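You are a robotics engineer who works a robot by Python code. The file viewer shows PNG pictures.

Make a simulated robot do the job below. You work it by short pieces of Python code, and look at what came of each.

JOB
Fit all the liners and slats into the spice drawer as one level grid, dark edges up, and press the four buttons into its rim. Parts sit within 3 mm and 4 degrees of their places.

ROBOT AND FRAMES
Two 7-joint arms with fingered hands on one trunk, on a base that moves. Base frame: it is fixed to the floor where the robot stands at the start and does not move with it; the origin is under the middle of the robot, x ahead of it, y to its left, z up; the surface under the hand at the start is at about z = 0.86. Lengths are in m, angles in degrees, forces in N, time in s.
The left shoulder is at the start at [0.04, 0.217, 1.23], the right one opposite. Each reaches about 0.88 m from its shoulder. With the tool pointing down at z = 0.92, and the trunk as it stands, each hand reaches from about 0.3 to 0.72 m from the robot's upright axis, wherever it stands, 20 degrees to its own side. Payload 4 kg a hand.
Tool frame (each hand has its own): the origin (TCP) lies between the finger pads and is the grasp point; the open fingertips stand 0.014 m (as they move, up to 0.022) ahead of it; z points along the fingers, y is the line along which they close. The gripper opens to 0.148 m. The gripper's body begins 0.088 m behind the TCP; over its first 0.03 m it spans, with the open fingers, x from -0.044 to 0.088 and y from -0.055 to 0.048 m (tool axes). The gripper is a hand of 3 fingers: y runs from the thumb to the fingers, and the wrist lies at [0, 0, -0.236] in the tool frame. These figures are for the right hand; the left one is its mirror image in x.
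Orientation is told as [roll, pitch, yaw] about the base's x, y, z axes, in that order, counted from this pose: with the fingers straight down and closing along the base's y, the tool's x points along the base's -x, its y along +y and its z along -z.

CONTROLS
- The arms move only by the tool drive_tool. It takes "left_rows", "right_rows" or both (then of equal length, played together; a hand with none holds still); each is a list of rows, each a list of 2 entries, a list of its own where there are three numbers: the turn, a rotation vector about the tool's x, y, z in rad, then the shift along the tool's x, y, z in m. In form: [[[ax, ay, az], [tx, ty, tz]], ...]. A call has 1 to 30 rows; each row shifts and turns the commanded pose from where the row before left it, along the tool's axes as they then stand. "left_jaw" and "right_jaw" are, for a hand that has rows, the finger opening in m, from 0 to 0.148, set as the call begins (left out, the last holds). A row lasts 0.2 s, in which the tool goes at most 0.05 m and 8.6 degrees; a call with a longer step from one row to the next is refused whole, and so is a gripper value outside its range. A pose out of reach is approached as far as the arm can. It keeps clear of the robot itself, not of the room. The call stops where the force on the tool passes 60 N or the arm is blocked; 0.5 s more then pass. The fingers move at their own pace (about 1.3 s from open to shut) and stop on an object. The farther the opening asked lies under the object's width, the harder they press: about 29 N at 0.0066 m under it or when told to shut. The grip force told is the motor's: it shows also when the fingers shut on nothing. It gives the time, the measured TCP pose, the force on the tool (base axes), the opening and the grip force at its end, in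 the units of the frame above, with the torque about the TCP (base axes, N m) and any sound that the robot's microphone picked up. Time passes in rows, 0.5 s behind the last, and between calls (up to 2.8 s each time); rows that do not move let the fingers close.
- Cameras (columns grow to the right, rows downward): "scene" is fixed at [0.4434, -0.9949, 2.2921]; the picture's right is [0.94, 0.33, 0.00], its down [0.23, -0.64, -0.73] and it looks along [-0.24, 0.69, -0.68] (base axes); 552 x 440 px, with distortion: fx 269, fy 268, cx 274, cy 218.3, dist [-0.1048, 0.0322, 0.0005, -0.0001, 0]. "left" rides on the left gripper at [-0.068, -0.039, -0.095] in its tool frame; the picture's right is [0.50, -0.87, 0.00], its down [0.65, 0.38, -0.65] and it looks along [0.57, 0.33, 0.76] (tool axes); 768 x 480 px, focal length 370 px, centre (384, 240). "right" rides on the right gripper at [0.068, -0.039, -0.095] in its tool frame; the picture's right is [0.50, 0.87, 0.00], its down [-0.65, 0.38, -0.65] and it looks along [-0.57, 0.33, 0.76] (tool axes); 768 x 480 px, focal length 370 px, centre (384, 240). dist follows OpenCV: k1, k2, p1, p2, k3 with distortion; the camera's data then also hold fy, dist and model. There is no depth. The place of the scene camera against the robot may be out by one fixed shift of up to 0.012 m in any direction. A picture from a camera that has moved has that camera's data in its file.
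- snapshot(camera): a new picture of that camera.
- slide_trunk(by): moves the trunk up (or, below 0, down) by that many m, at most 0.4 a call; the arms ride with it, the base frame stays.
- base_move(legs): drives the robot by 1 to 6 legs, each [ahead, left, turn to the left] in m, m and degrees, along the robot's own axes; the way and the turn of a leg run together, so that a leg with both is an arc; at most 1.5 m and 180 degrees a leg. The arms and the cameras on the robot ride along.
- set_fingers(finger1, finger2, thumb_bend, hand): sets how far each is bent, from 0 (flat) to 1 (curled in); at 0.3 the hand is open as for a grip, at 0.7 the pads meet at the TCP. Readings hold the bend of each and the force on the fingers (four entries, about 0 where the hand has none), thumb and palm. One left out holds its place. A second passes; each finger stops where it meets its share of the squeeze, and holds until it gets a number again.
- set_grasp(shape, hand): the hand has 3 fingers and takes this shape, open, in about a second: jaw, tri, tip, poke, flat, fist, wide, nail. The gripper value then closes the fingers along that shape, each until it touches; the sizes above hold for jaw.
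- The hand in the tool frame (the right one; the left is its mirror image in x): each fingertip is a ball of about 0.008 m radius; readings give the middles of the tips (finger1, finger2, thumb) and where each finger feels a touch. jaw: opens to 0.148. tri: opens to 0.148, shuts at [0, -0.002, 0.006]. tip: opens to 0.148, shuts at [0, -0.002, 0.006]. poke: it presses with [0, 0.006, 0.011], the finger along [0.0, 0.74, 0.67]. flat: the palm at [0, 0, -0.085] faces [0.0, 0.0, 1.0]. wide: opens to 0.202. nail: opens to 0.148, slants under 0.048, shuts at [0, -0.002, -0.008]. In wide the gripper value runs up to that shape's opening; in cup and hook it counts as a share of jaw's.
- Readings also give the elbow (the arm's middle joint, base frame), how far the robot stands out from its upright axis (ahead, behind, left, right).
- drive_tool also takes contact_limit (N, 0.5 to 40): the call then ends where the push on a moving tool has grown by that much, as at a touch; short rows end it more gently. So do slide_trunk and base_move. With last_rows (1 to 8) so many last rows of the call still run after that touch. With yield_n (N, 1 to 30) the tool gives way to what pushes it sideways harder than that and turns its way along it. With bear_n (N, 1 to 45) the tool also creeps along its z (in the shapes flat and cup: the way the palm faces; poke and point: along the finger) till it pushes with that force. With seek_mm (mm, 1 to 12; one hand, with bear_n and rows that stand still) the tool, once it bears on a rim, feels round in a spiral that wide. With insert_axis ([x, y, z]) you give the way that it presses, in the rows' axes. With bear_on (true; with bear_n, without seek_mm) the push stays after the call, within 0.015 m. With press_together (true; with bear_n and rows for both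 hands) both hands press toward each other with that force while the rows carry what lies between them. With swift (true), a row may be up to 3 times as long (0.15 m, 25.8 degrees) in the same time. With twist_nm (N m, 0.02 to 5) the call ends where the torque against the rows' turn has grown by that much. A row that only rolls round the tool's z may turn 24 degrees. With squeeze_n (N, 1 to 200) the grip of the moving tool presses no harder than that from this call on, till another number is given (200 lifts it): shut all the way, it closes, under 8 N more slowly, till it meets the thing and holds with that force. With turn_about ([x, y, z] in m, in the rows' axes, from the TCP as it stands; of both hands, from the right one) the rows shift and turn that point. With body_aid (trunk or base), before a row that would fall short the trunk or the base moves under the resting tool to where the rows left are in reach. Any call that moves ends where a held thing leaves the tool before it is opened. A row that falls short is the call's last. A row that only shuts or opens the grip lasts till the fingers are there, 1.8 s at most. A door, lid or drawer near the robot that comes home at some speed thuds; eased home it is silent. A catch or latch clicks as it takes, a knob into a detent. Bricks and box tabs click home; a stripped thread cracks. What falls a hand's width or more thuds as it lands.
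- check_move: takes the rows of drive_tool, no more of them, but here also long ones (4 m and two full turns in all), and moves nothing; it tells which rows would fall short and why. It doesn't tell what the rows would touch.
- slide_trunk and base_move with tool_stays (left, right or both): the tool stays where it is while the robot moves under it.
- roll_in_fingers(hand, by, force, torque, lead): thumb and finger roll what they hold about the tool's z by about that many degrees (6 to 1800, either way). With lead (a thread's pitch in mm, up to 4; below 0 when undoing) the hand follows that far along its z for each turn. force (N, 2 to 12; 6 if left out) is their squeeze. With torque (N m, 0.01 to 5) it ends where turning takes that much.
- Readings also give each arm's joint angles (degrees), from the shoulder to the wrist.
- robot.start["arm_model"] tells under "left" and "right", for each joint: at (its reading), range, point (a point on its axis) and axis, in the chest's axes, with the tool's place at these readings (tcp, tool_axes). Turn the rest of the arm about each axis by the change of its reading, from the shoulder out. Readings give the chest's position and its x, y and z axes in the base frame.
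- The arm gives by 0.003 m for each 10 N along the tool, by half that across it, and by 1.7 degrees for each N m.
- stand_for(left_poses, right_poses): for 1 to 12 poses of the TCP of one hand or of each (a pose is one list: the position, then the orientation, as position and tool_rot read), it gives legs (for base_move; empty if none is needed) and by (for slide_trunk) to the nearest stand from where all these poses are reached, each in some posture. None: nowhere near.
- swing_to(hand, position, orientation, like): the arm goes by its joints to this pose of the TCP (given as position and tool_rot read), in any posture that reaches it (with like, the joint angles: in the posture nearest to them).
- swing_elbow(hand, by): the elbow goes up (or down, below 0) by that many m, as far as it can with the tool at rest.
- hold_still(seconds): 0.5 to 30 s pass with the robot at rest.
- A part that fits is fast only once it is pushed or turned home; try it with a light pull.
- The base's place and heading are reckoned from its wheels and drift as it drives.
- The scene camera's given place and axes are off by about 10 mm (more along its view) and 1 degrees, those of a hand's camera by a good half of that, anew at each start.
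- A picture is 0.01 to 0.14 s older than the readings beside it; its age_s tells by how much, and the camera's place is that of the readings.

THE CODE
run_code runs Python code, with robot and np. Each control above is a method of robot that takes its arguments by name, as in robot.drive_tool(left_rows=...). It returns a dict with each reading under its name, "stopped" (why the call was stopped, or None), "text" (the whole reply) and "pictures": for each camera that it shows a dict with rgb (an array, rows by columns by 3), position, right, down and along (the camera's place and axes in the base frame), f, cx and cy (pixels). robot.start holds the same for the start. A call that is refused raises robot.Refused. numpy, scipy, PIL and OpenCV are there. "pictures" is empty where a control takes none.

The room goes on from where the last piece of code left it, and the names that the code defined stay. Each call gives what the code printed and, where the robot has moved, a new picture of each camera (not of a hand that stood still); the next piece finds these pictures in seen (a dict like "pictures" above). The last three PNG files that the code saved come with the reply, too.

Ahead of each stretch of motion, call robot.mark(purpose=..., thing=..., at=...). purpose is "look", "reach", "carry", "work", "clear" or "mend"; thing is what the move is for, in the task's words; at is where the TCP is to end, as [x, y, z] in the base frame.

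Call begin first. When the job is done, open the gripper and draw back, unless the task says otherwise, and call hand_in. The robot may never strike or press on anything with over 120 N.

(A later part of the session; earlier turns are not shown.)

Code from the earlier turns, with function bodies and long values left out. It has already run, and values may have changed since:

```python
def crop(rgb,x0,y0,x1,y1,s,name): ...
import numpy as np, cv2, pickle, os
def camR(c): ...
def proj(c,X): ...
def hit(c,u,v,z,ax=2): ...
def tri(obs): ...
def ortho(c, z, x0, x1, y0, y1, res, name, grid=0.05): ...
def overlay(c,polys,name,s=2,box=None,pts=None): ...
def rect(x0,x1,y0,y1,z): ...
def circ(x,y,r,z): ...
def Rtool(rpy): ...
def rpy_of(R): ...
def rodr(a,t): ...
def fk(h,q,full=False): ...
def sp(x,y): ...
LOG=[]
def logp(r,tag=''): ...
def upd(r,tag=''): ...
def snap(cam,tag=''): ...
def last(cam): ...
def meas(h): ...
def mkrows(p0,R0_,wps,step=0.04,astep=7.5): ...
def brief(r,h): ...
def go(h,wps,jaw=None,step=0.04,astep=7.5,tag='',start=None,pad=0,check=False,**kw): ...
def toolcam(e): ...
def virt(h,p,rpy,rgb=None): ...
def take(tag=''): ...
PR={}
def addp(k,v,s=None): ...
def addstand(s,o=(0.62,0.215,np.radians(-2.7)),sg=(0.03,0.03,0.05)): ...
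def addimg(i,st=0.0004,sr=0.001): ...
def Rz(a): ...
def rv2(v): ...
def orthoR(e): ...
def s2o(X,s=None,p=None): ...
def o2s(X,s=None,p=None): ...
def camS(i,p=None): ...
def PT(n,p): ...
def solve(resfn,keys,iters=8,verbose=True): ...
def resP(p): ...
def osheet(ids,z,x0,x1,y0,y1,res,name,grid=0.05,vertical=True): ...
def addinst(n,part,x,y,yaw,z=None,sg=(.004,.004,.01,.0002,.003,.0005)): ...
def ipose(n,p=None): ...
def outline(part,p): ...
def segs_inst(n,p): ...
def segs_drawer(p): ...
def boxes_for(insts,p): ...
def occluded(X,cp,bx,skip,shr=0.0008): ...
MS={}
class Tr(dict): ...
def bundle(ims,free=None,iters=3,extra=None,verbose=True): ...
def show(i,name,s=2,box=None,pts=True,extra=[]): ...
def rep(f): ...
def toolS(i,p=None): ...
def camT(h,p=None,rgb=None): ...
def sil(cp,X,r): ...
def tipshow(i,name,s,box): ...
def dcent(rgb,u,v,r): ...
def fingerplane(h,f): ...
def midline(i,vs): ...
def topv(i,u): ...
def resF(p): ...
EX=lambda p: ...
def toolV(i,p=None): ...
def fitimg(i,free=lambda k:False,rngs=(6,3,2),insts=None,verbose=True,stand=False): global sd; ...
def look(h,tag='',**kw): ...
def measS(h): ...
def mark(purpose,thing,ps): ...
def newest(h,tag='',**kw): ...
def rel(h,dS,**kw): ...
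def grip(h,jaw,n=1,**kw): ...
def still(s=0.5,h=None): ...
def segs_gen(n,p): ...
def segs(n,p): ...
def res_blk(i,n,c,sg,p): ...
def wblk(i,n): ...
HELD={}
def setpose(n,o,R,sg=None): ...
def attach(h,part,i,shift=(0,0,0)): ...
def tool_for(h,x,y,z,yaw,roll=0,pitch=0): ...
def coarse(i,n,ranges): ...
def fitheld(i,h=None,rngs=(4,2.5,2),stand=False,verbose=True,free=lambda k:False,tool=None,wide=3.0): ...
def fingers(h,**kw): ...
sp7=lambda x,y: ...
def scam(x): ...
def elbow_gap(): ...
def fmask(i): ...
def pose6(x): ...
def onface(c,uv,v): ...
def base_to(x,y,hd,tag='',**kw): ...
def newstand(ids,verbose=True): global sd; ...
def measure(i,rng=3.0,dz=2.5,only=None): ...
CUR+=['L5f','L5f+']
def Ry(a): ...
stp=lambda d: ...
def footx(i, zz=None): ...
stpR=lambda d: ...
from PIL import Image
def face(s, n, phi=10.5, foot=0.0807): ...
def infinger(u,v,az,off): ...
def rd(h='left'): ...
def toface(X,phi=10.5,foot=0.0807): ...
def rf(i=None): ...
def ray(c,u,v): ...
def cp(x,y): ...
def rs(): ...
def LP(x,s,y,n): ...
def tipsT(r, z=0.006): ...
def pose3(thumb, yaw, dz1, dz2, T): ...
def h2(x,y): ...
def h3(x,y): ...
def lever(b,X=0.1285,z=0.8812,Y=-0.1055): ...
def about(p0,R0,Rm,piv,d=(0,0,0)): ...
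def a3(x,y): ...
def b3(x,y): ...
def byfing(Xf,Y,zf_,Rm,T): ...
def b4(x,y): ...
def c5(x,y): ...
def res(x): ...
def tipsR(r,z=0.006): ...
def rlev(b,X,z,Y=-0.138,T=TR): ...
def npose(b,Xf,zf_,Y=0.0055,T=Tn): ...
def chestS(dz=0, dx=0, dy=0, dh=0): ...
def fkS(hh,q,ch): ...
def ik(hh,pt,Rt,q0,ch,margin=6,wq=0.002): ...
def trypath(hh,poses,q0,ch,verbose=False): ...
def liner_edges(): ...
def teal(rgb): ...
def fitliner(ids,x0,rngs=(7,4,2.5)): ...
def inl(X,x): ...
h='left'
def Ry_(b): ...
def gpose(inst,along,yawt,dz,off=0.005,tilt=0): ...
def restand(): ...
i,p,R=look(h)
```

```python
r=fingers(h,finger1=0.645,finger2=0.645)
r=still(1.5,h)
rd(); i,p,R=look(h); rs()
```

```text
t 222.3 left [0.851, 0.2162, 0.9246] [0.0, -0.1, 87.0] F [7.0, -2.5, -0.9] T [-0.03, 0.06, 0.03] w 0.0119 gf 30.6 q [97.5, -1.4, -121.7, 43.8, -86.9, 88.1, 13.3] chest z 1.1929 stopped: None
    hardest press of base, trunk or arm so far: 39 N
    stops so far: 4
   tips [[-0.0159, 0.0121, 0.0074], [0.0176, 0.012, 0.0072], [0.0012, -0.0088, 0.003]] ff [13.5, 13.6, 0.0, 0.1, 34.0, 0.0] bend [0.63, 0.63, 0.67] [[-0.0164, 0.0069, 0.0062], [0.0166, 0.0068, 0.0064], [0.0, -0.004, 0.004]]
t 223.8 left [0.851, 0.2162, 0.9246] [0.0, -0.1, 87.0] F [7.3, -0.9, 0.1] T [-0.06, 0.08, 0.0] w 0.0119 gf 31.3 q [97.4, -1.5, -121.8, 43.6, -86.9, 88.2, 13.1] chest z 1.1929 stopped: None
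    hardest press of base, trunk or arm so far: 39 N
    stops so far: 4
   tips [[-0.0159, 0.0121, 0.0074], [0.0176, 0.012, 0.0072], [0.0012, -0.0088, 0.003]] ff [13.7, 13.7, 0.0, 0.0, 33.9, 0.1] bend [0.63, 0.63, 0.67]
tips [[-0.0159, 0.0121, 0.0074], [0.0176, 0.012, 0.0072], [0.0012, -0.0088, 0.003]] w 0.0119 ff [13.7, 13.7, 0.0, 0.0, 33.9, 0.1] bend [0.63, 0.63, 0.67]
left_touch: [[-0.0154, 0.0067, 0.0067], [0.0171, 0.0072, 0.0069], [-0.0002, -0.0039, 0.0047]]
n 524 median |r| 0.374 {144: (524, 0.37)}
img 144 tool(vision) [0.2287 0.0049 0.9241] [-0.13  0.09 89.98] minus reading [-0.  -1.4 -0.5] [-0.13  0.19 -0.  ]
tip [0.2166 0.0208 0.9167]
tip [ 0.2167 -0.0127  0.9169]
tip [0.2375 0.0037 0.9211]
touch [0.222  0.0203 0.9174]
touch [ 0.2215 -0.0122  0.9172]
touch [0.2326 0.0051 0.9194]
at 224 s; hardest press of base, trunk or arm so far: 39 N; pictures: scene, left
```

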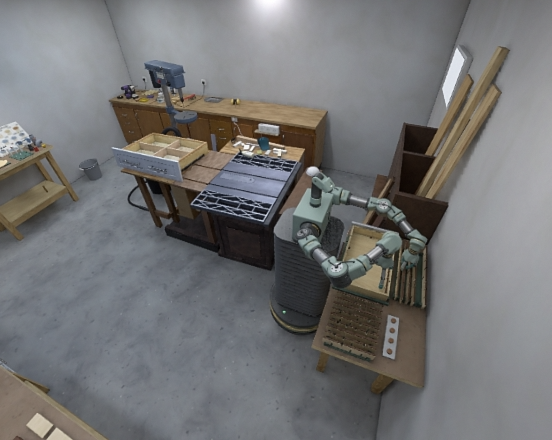

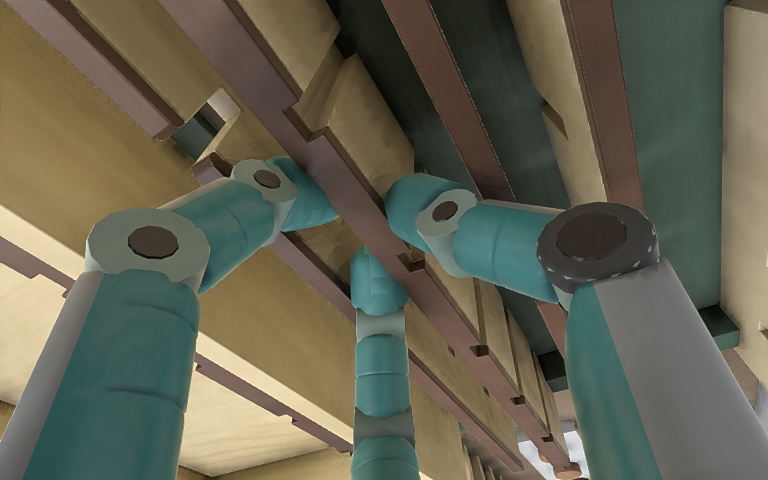

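```python
import inspect
h='left'
i,p,R=look(h)
show(i,'a.png',2)
e=snap('scene'); crop(e['rgb'] if 'rgb' in e else LOG[-1]['rgb'],150,100,450,340,4,'b.png')
e2=snap('right'); Image.fromarray(e2['rgb']).save('c.png')
rd(h); print(CUR); print(ipose('L2'))
```

```text
n 522 median |r| 0.381 {145: (522, 0.38)}
img 145 tool(vision) [0.2287 0.0049 0.9241] [-0.13  0.1  89.97] minus reading [-0.  -1.4 -0.5] [-0.13  0.2  -0.01]
tips [[-0.0159, 0.0121, 0.0074], [0.0176, 0.012, 0.0072], [0.0012, -0.0088, 0.003]] w 0.0119 ff [13.7, 13.7, 0.0, 0.0, 33.9, 0.1] bend [0.63, 0.63, 0.67]
left_touch: [[-0.0154, 0.0067, 0.0067], [0.0171, 0.0072, 0.0069], [-0.0002, -0.0039, 0.0047]]
['L1', 'L2', 'L3', 'L4', 'L6', 'S1', 'S2', 'S3', 'S4', 'S5', 'S6', 'S7', 'S8', 'S9', 'P5']
(array([ 2.30802485e-01, -5.70234309e-05,  9.25141736e-01]), array([[-9.07159910e-06, -9.99999989e-01, -1.51375318e-04],
       [ 9.99999983e-01, -9.09912033e-06,  1.81808196e-04],
       [-1.81809572e-04, -1.51373666e-04,  9.99999972e-01]]))
at 224 s; hardest press of base, trunk or arm so far: 39 N; pictures: a.png, b.png, c.png
```

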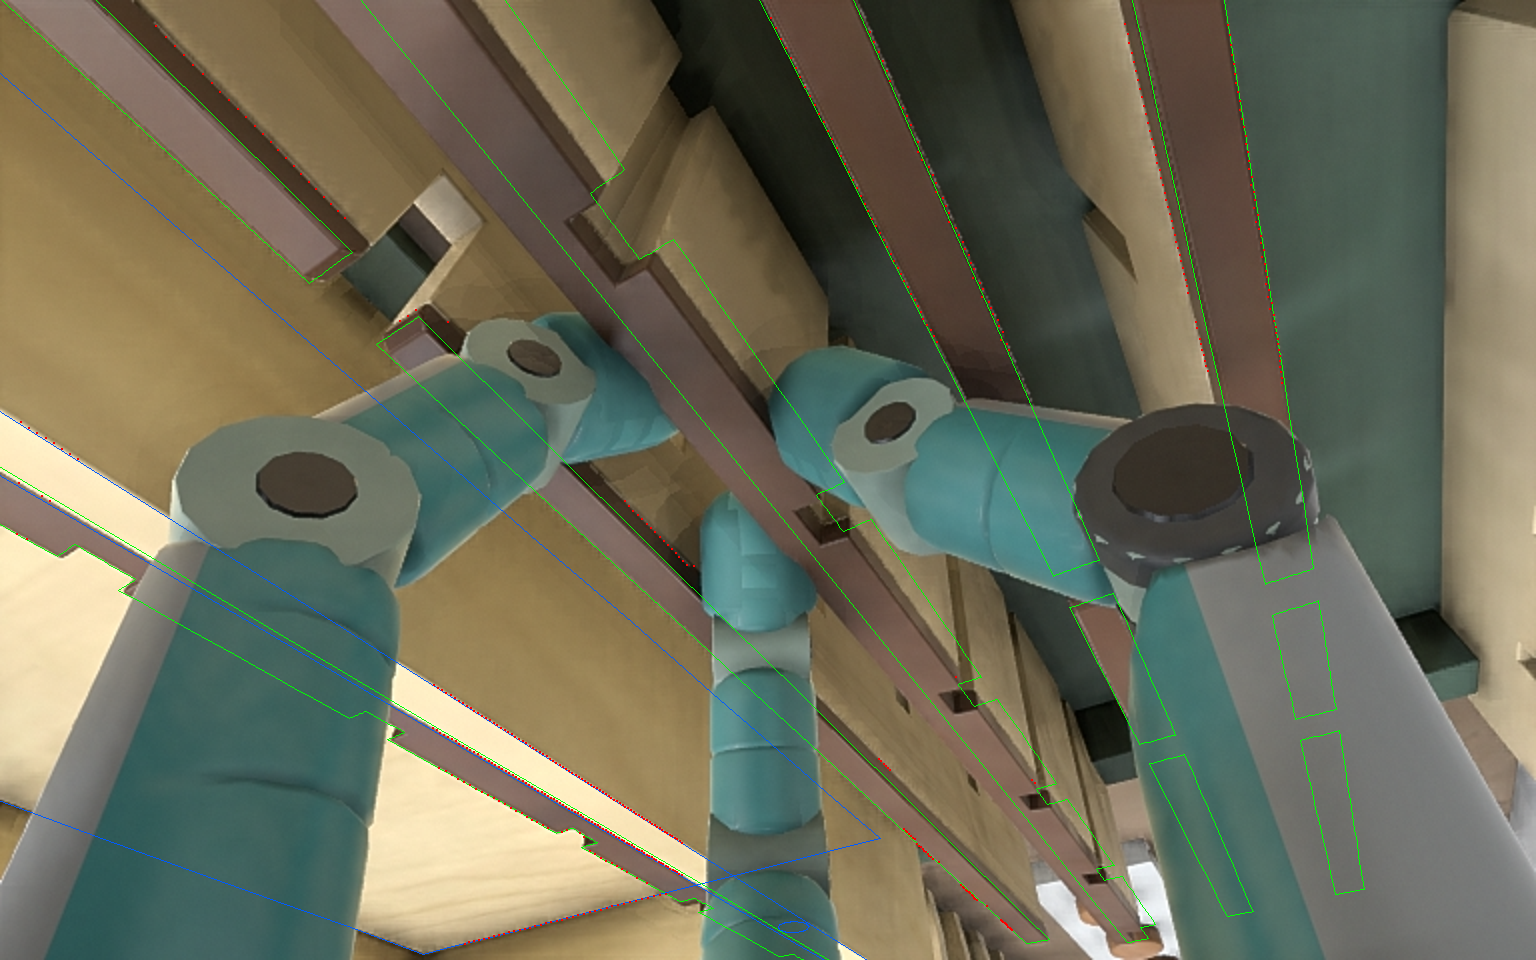

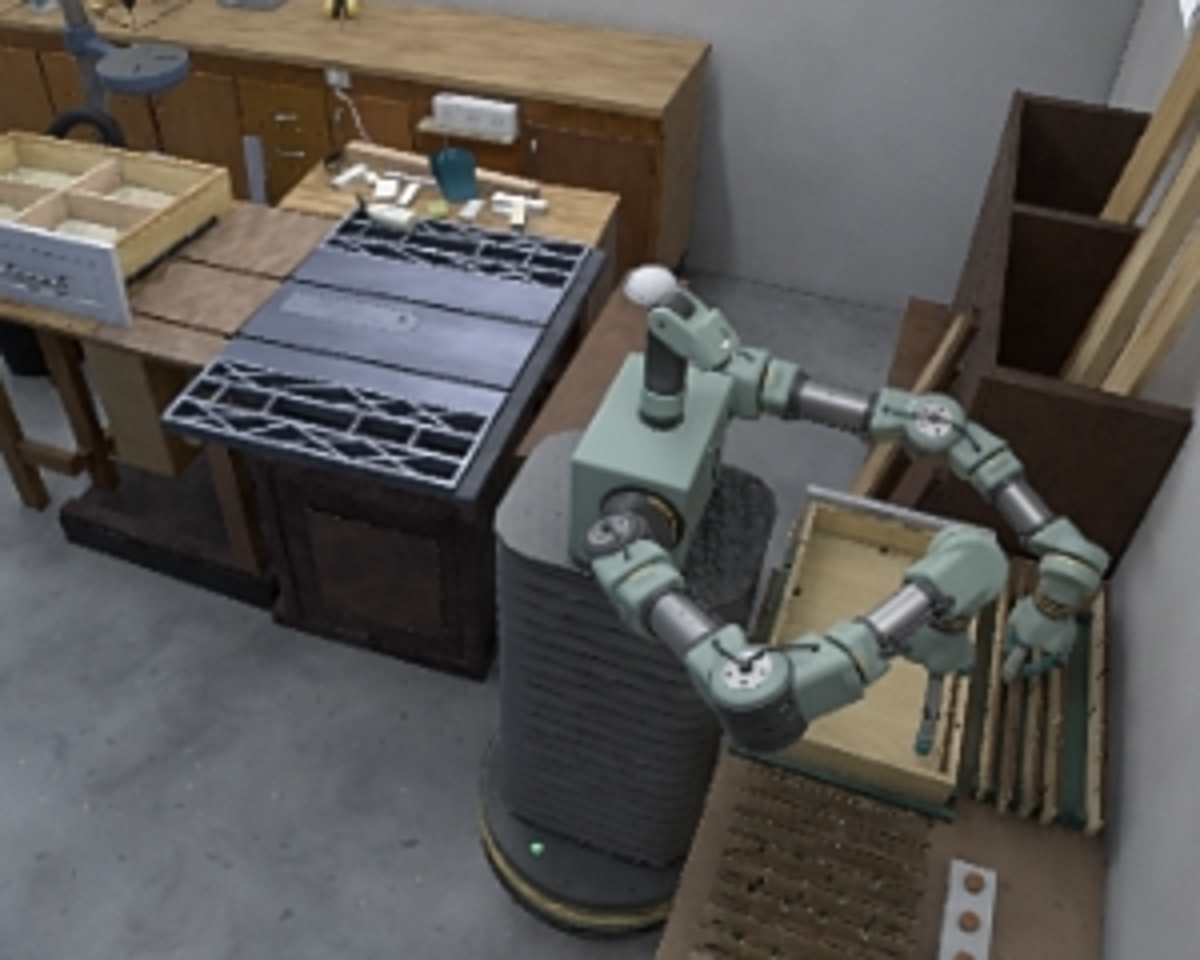

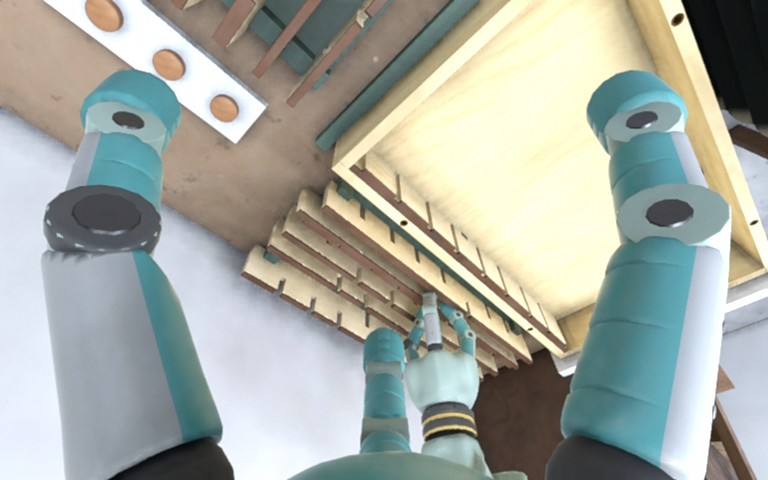

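```python
attach(h,'L2',i,shift=(-0.0033,0,0))
n=fitheld(i)
show(i,'a.png',2)
print(HELD[h])
p0,R0=measS(h)
print(p0,rpy_of(R0))
go(h,[(p0+[0.0025,0,0.008],R0,0.004),(p0+[0.0025,0,0.03],R0,0.011),(p0+[0.001,0,0.08],R0,0.017)],start=(p0,R0),check=True)
```

```text
coarse 0.39 (array([0. , 0.2]), 0.001) 0.45 [-0.2 -0.3] [-0.0004  0.     -0.001 ]
n 878 median |r| 0.332 {145: (878, 0.33)}
img 145 tool(vision) [0.2286 0.0049 0.9241] [-0.15  0.1  89.96] minus reading [-0.  -1.4 -0.5] [-0.15  0.2  -0.02]
  held L2h145 at [ 0.2264 -0.0012  0.9246] yaw/roll/pitch [90.05 -5.23  0.27] sd [0.07, 0.09, 0.18, 0.05, 0.13, 0.09] in tool [ 0.0061  0.0023 -0.0005] n [139, 221]
('L2', array([ 0.00612648,  0.00225565, -0.00049767]), array([[-0.9999947 ,  0.00165541, -0.00280244],
       [ 0.00140029,  0.99605682,  0.08870652],
       [ 0.00293823,  0.08870213, -0.99605386]]))
[0.22867764 0.00634028 0.9246    ] [ 0.         -0.1        89.97785359]
8 every row is in reach
left fingertips at the last pose, as now bent (base frame): [[0.839, 0.232, 0.999], [0.837, 0.199, 0.999], [0.859, 0.215, 1.003]]
at 224 s; hardest press of base, trunk or arm so far: 39 N; pictures: scene, a.png
```

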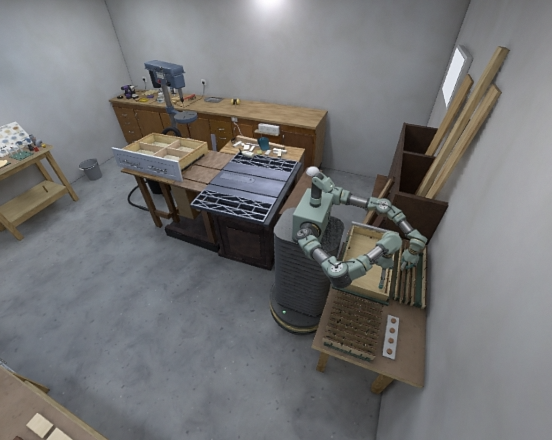

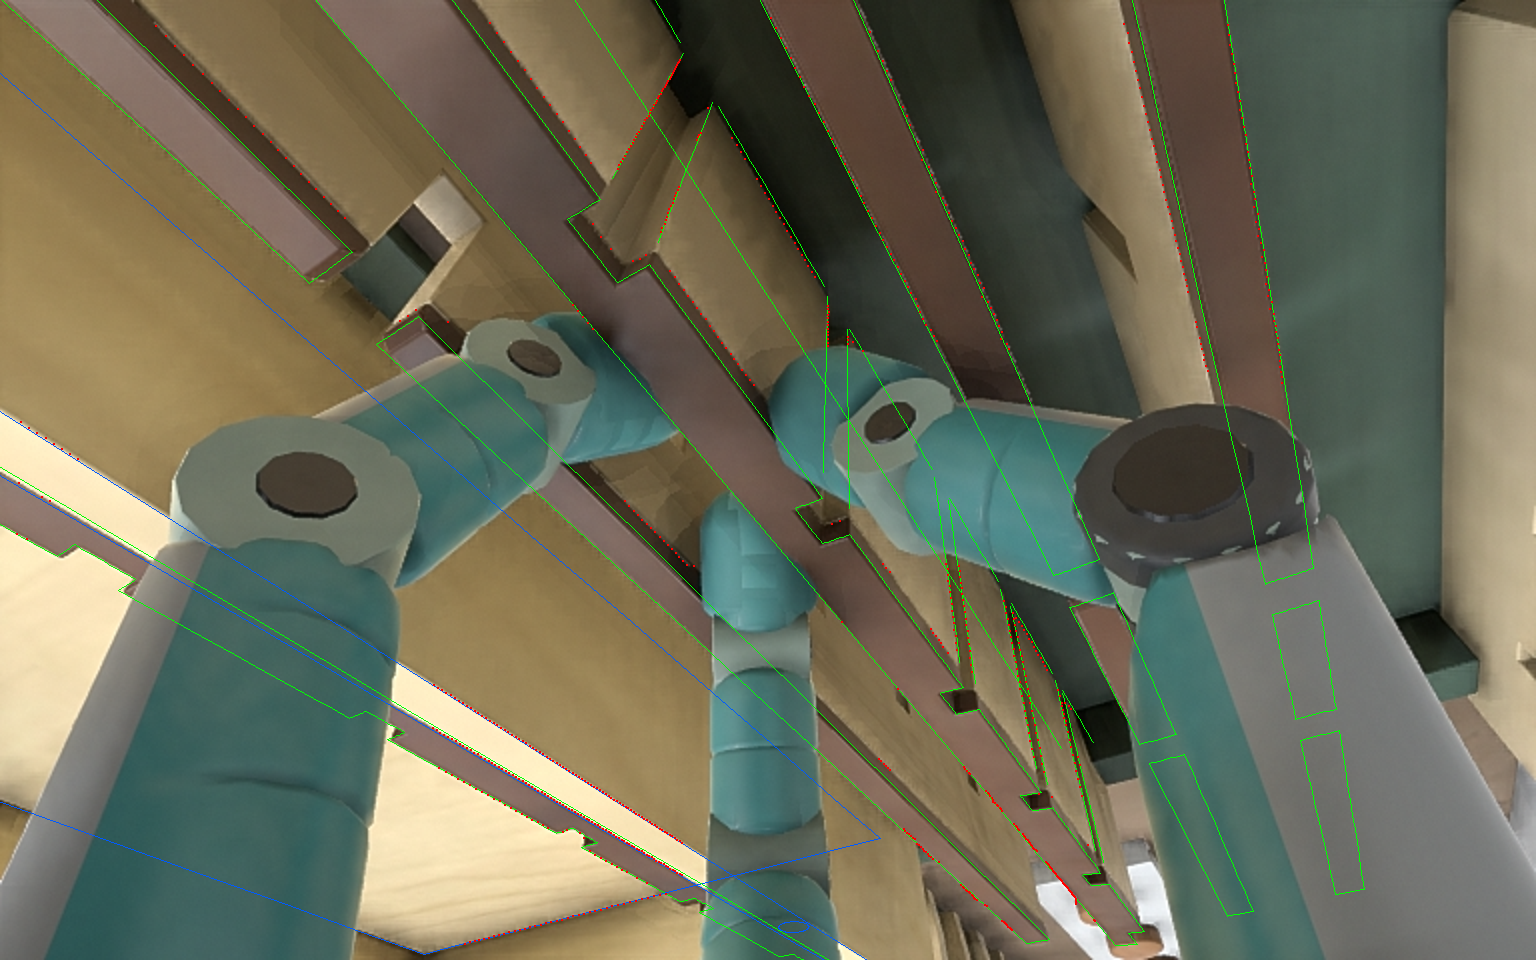

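```python
mark('carry','long liner',[-0.098,0.005,0.932])
r=go(h,[(p0+[0.003,0,0.006],R0,0.004),(p0+[0.002,0,0.03],R0,0.012),(p0+[-0.002,0,0.082],R0,0.018)],start=(p0,R0))
rd(h)
e=snap(h); i=e['id']; n=fitheld(i); show(i,'a.png',2)
```

```text
t 226.0 left [0.8465, 0.2183, 1.007] [0.1, -0.1, 87.0] F [0.2, 0.1, -2.4] T [-0.02, 0.01, 0.01] w 0.0118 gf 32.4 q [105.6, -0.8, -121.2, 45.0, -85.6, 96.3, 9.5] chest z 1.1935 stopped: None
    left joints allow a turn about the tool's z of: [180.0, -160.0]
    hardest press of base, trunk or arm so far: 39 N
    stops so far: 4
tips [[-0.0159, 0.0131, 0.0077], [0.0164, 0.0136, 0.0085], [0.0002, -0.0072, 0.002]] w 0.0118 ff [16.1, 16.5, 0.0, 0.0, 32.1, 0.0] bend [0.62, 0.62, 0.67]
left_touch: [[-0.0158, 0.0095, 0.0063], [0.017, 0.0097, 0.0062], [0.0004, -0.003, 0.0026]]
  coarse 0.27 (array([-0.5, -1.4]), 0.001) 0.41 [ 0.2 -0.6] [0.0004 0.001  0.    ]
n 1434 median |r| 0.199 {148: (1434, 0.2)}
img 148 tool(vision) [0.2234 0.0068 1.0073] [5.000e-02 1.000e-01 8.998e+01] minus reading [-0.6 -1.4  0.3] [-0.05  0.2  -0.  ]
  held L2h148 at [2.1880e-01 6.0000e-04 1.0078e+00] yaw/roll/pitch [ 89.83 -14.    -2.01] sd [0.08, 0.11, 0.17, 0.05, 0.12, 0.09] in tool [ 0.0062  0.0046 -0.0005] n [230, 189]
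at 226 s; hardest press of base, trunk or arm so far: 39 N; pictures: scene, left, a.png
```

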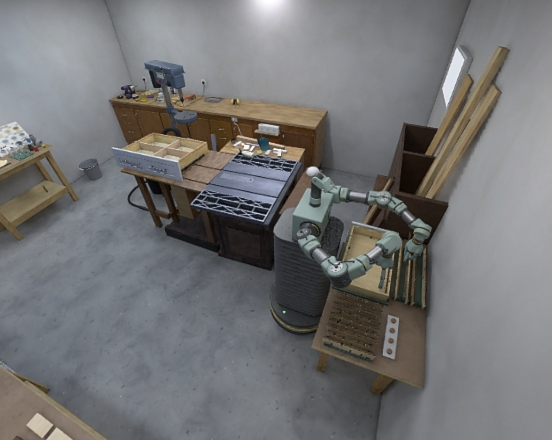

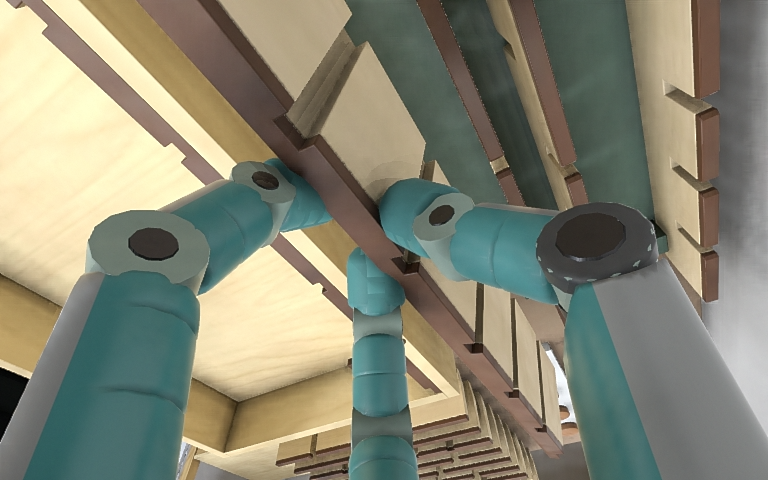

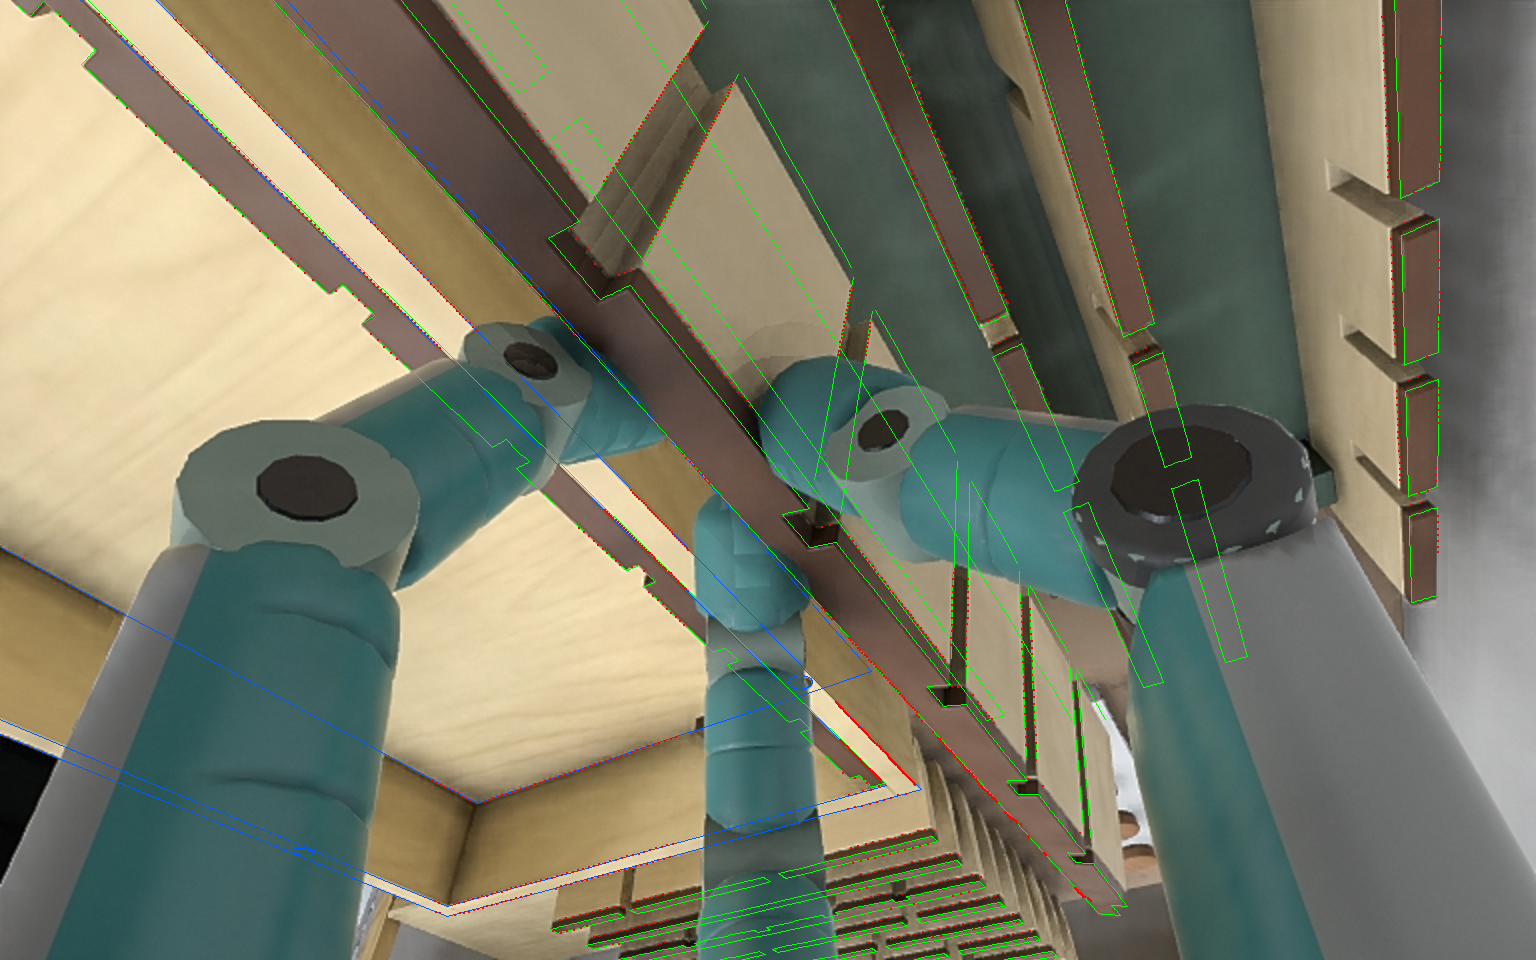

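```python
e=snap(h); i=e['id']; n=fitheld(i)
print(e.keys()); print(LOG[148].get('t'),e.get('t'))
p,R=toolV(i); ps,Rs=measS(h)
pt,Rt=tool_for(h,-0.096,0,1.003,82); print(pt,rpy_of(Rt))
pt2,Rt2=tool_for(h,-0.096,0,1.003,98); print(pt2,rpy_of(Rt2))
o,Q=pt2+Rt2@HELD[h][1],Rt2@HELD[h][2]; print(o+Q@[0.2395,0,0],o-Q@[0.2395,0,0])
```

```text
coarse 0.49 (array([0.25, 0.2 ]), 0) 0.49 [0. 0.] [0. 0. 0.]
n 1425 median |r| 0.198 {149: (1425, 0.2)}
img 149 tool(vision) [0.2235 0.0069 1.0073] [5.000e-02 1.000e-01 8.997e+01] minus reading [-0.6 -1.3  0.3] [-0.05  0.2  -0.01]
  held L2h149 at [2.1880e-01 7.0000e-04 1.0078e+00] yaw/roll/pitch [ 89.82 -13.95  -2.01] sd [0.08, 0.1, 0.17, 0.05, 0.13, 0.09] in tool [ 0.0062  0.0046 -0.0005] n [219, 199]
dict_keys(['position', 'right', 'down', 'along', 'f', 'cx', 'cy', 'age_s', 'rgb', 'cam', 'tag', 'stand', 'id', 'tcp', 'rpy', 'tips', 'q', 'base', '_R', '_m', '_f', '_g'])
None None
[-0.09085967  0.0054854   1.00115134] [14.01991218  2.05318679 82.41492767]
[-0.09257078  0.00668977  1.00115134] [14.01991218  2.05318679 98.41492767]
[-0.12933196  0.2371692   1.003     ] [-0.06266804 -0.2371692   1.003     ]
at 226 s; hardest press of base, trunk or arm so far: 39 N; pictures: none, as the robot has not moved
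```

```python
def cmdfor(i,pv,Rv):
    # pose to command (reading frame) so that the vision pose becomes pv,Rv
    p,R=toolV(i); ps,Rs=toolS(i)
    return pv+(ps-p), Rv@R.T@Rs
p0,R0=measS(h)
pa,Ra=cmdfor(i,*tool_for(h,0.10,0,1.012,88,roll=-8))
pb,Rb=cmdfor(i,*tool_for(h,-0.075,0,1.008,81.5))
pc,Rc=cmdfor(i,*tool_for(h,-0.0923,-0.0004,0.999,81))
wps=[(pa,Ra,0.03),(pb,Rb,0.035),(pc,Rc,0.012)]
go(h,wps,start=(p0,R0),check=True)
r=go(h,wps,start=(p0,R0)); print(elbow_gap())
rd(h)
e=snap(h); i=e['id']; n=fitheld(i,stand=False); show(i,'a.png',2)
```

```text
11 every row is in reach
left fingertips at the last pose, as now bent (base frame): [[0.526, 0.249, 0.993], [0.518, 0.217, 0.993], [0.543, 0.229, 0.993]]
t 229.3 left [0.5372, 0.2296, 0.9966] [14.1, 1.9, 78.5] F [0.7, -0.1, -1.9] T [0.04, 0.01, 0.0] w 0.0115 gf 32.6 q [113.4, 15.7, -111.1, 118.6, -83.1, 78.9, 59.0] chest z 1.1935 stopped: None
    left joints allow a turn about the tool's z of: [230.0, -140.0]
    hardest press of base, trunk or arm so far: 39 N
    stops so far: 4
0.142
tips [[-0.0163, 0.0134, 0.0061], [0.0164, 0.0136, 0.0085], [0.0, -0.0069, 0.0009]] w 0.0115 ff [16.4, 16.6, 0.0, 0.0, 32.8, 0.0] bend [0.62, 0.62, 0.67]
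left_touch: [[-0.016, 0.0087, 0.0058], [0.0171, 0.0092, 0.0067], [0.0003, -0.0032, 0.0027]]
  coarse 0.55 (array([0.5, 0.2]), 0.0005) 0.55 [0. 0.] [0. 0. 0.]
n 519 median |r| 0.165 {150: (519, 0.17)}
img 150 tool(vision) [-0.0862  0.0029  0.9953] [14.12  1.99 81.56] minus reading [-0.8 -0.5 -1.3] [0.02 0.09 0.08]
  held L2h150 at [-0.0917 -0.0025  0.9972] yaw/roll/pitch [81.26 -1.49 -0.21] sd [0.46, 0.58, 0.41, 0.1, 0.14, 0.1] in tool [ 0.0062  0.005  -0.0005] n [269, 187]
at 229 s; hardest press of base, trunk or arm so far: 39 N; pictures: scene, left, a.png
```

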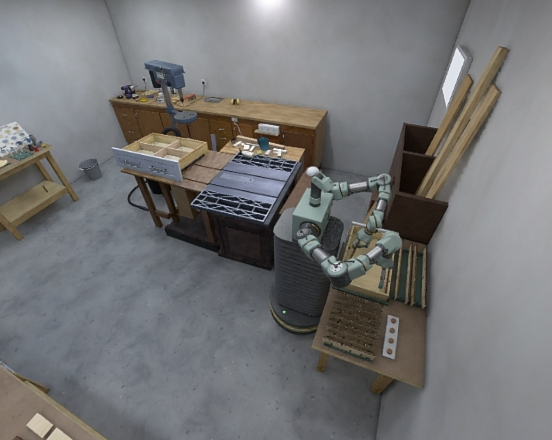

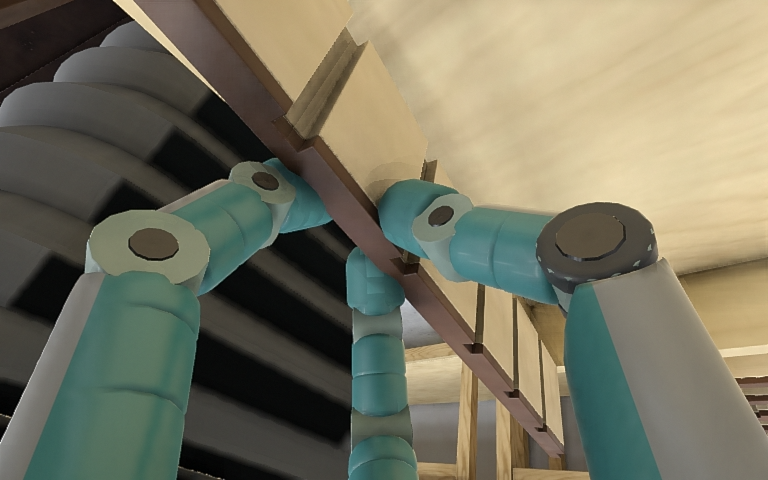

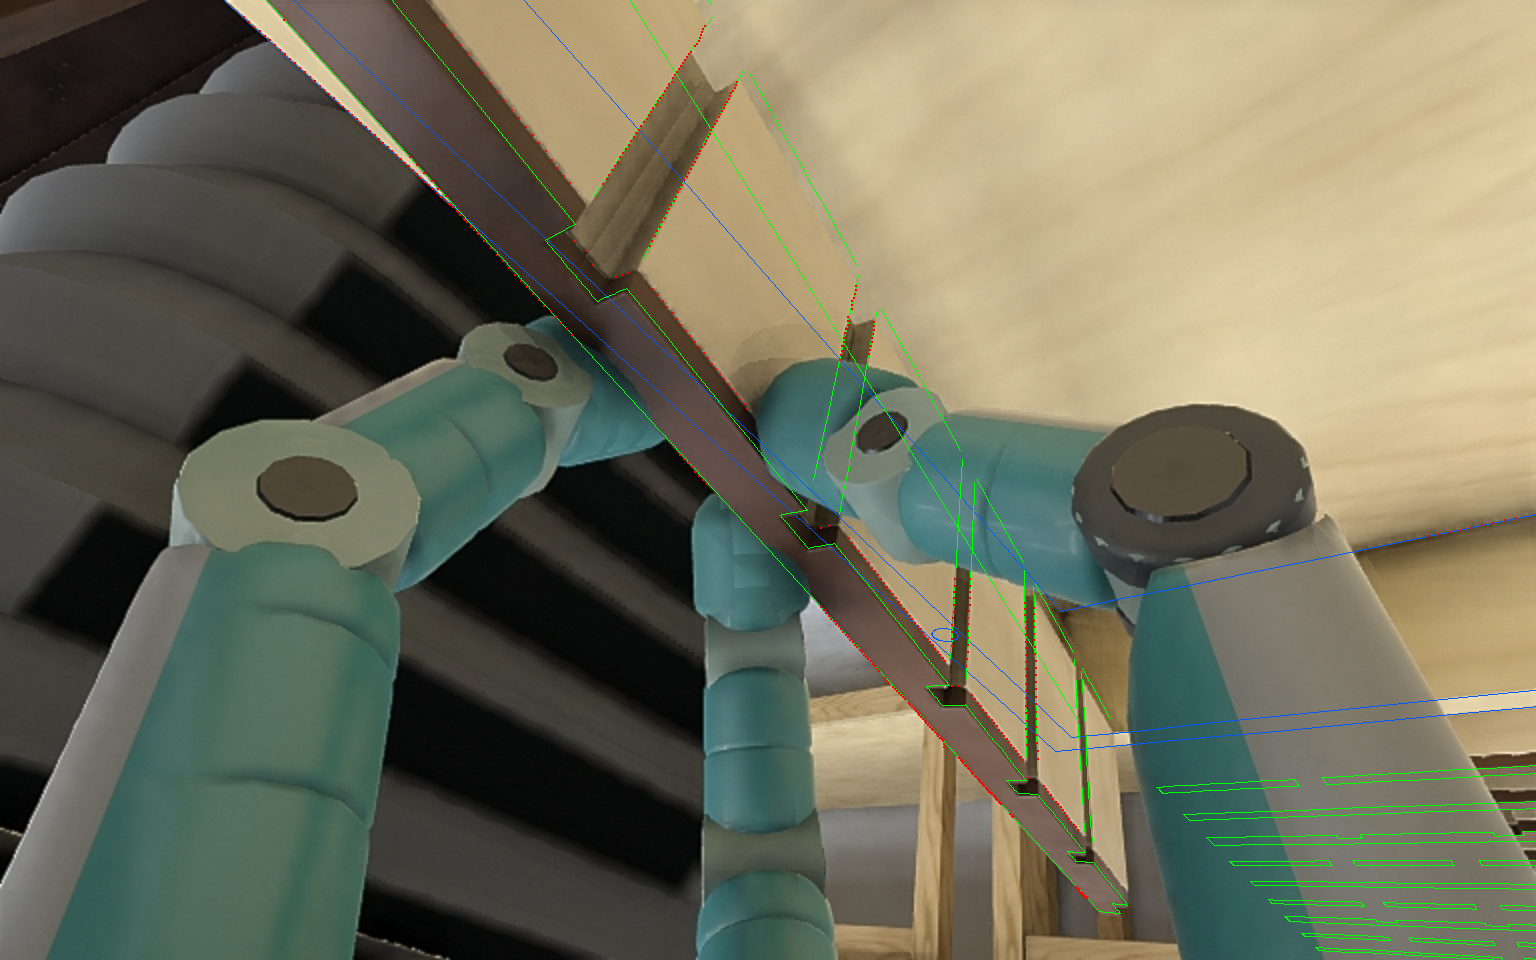

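```python
il=i; nl=n
e=snap('right'); ir=e['id']
fitimg(ir,rngs=(6,3))
fitimg(ir,insts=CUR+[nl,nl+'+'],rngs=(2.5,))
show(ir,'a.png',2)
print([ (k,len(v)) for k,v in MS[ir].items()])
sd=bundle([il,ir],free=lambda k:k.startswith(f'i{il}_') or k.startswith(f'i{ir}_') or k.startswith(nl+'.'))
o,Q=ipose(nl); print(o,np.degrees([PR[nl+'.yaw'],PR[nl+'.roll'],PR[nl+'.pitch']]),[round(sd[nl+'.'+a]*1e3,2) for a in ('x','y','dz')])
show(ir,'a.png',2)
print(toolV(il)[0]-toolS(il)[0])
```

```text
n 1382 median |r| 0.211 {151: (1382, 0.21)}
img 151 tool(vision) [ 0.0407 -0.2942  1.1604] [ 0.35  0.04 15.93] minus reading [-0.2 -0.3 -0.7] [-0.05 -0.16  0.06]
n 1440 median |r| 0.240 {151: (1440, 0.24)}
img 151 tool(vision) [ 0.0405 -0.2941  1.1608] [ 0.33  0.05 15.91] minus reading [-0.4 -0.2 -0.3] [-0.07 -0.15  0.03]
[('D', 471), ('L1', 181), ('L3', 158), ('L4', 136), ('L6', 101), ('S7', 21), ('S8', 51), ('S9', 55), ('P5', 194), ('L2h150', 42), ('L2h150+', 30)]
n 1959 median |r| 0.199 {150: (519, 0.17), 151: (1440, 0.21)}
[-0.09127749 -0.002202    0.99754802] [81.30984571 -1.47169405 -0.22531799] [np.float64(0.22), np.float64(0.18), np.float64(0.24)]
[-0.0003423  -0.00027322 -0.00094116]
at 229 s; hardest press of base, trunk or arm so far: 39 N; pictures: a.png
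```

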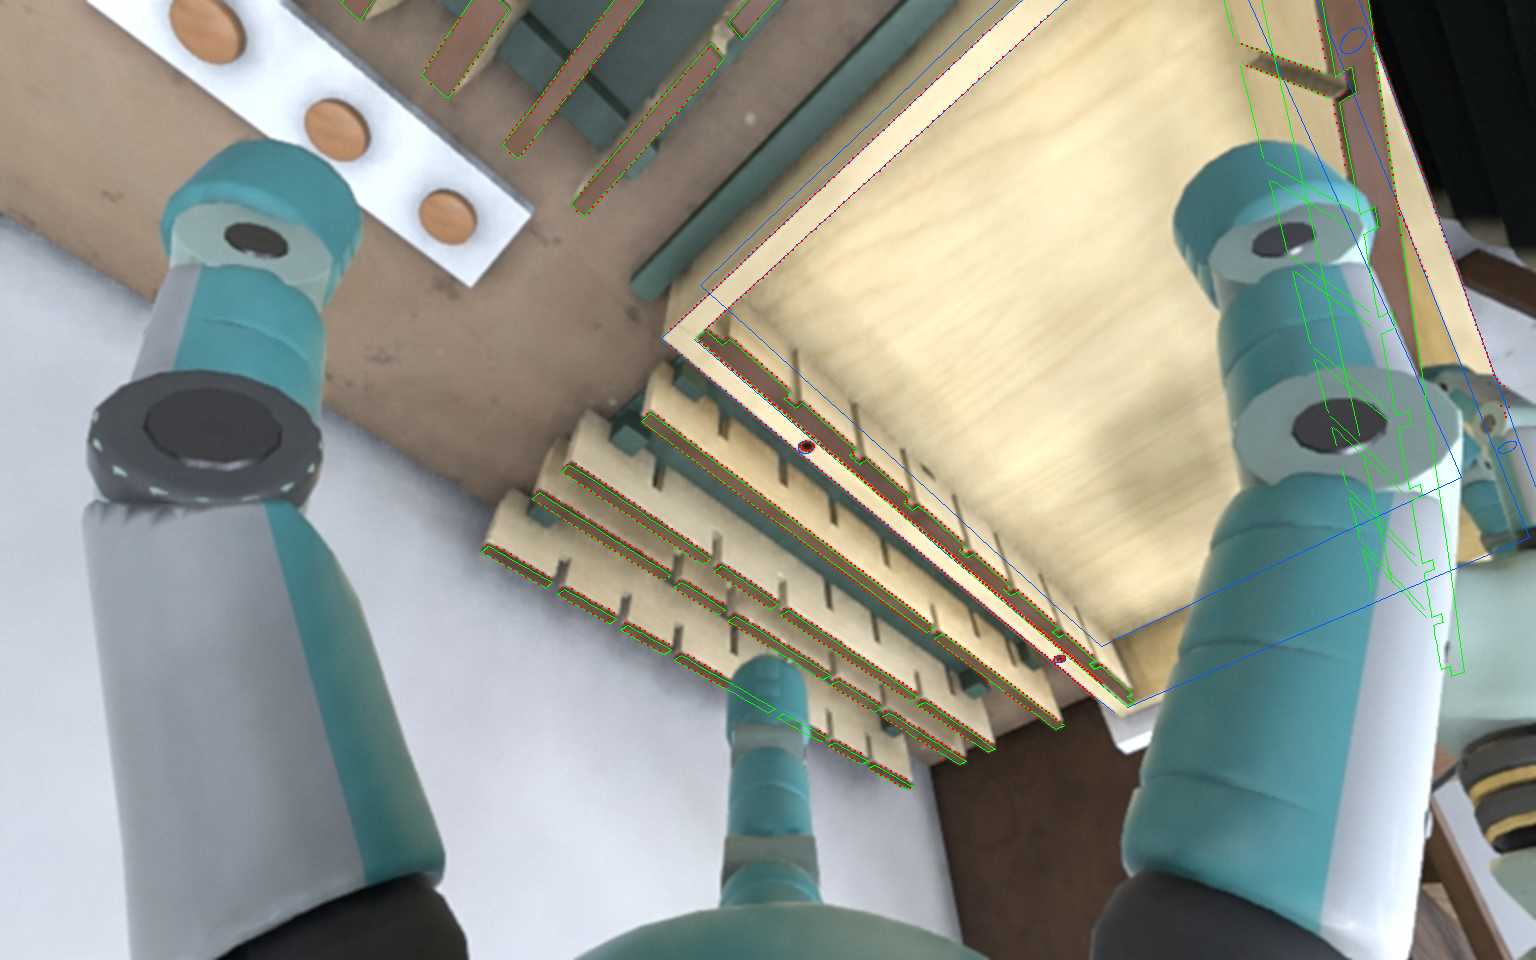

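```python
p,R=toolV(il); HELD[h]=('L2',R.T@(o-p),R.T@Q)
p0,R0=measS(h)
pa,Ra=cmdfor(il,*tool_for(h,-0.0918,-0.0004,0.995,81.1))
pb,Rb=cmdfor(il,*tool_for(h,-0.0918,-0.0004,0.9305,81.1))
r=go(h,[(pa,Ra,0.002),(pb,Rb,0.005)],start=(p0,R0),contact_limit=3.5)
rd(h)
e=snap(h); i=e['id']; n=fitheld(i,stand=False); show(i,'a.png',2)
```

```text
t 232.7 left [0.5352, 0.2332, 0.9303] [15.7, 2.2, 78.2] F [-0.2, -0.6, -2.0] T [0.02, 0.01, 0.0] w 0.0115 gf 32.9 q [105.7, 14.4, -115.9, 117.9, -89.1, 73.7, 61.6] chest z 1.1935 stopped: None
    left joints allow a turn about the tool's z of: [230.0, -110.0]
    hardest press of base, trunk or arm so far: 39 N
    stops so far: 4
tips [[-0.0163, 0.0134, 0.0061], [0.0164, 0.0136, 0.0085], [0.0, -0.0069, 0.0009]] w 0.0115 ff [16.5, 16.5, 0.1, 0.1, 33.0, 0.0] bend [0.62, 0.62, 0.67]
left_touch: [[-0.0154, 0.0093, 0.0057], [0.0165, 0.0093, 0.0059], [-0.0004, -0.0028, 0.0033]]
  coarse 0.56 (array([0.25, 0.2 ]), 0) 0.56 [0. 0.] [0. 0. 0.]
n 782 median |r| 0.100 {152: (782, 0.1)}
img 152 tool(vision) [-0.0881  0.0046  0.9289] [15.76  2.22 81.2 ] minus reading [-0.5 -2.3 -1.4] [0.06 0.02 0.03]
  held L2h152 at [-9.360e-02 -7.000e-04  9.311e-01] yaw/roll/pitch [ 8.084e+01  2.000e-02 -6.000e-02] sd [0.4, 0.57, 0.26, 0.09, 0.14, 0.09] in tool [ 0.0061  0.0049 -0.0006] n [140, 188]
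at 233 s; hardest press of base, trunk or arm so far: 39 N; pictures: scene, left, a.png
```

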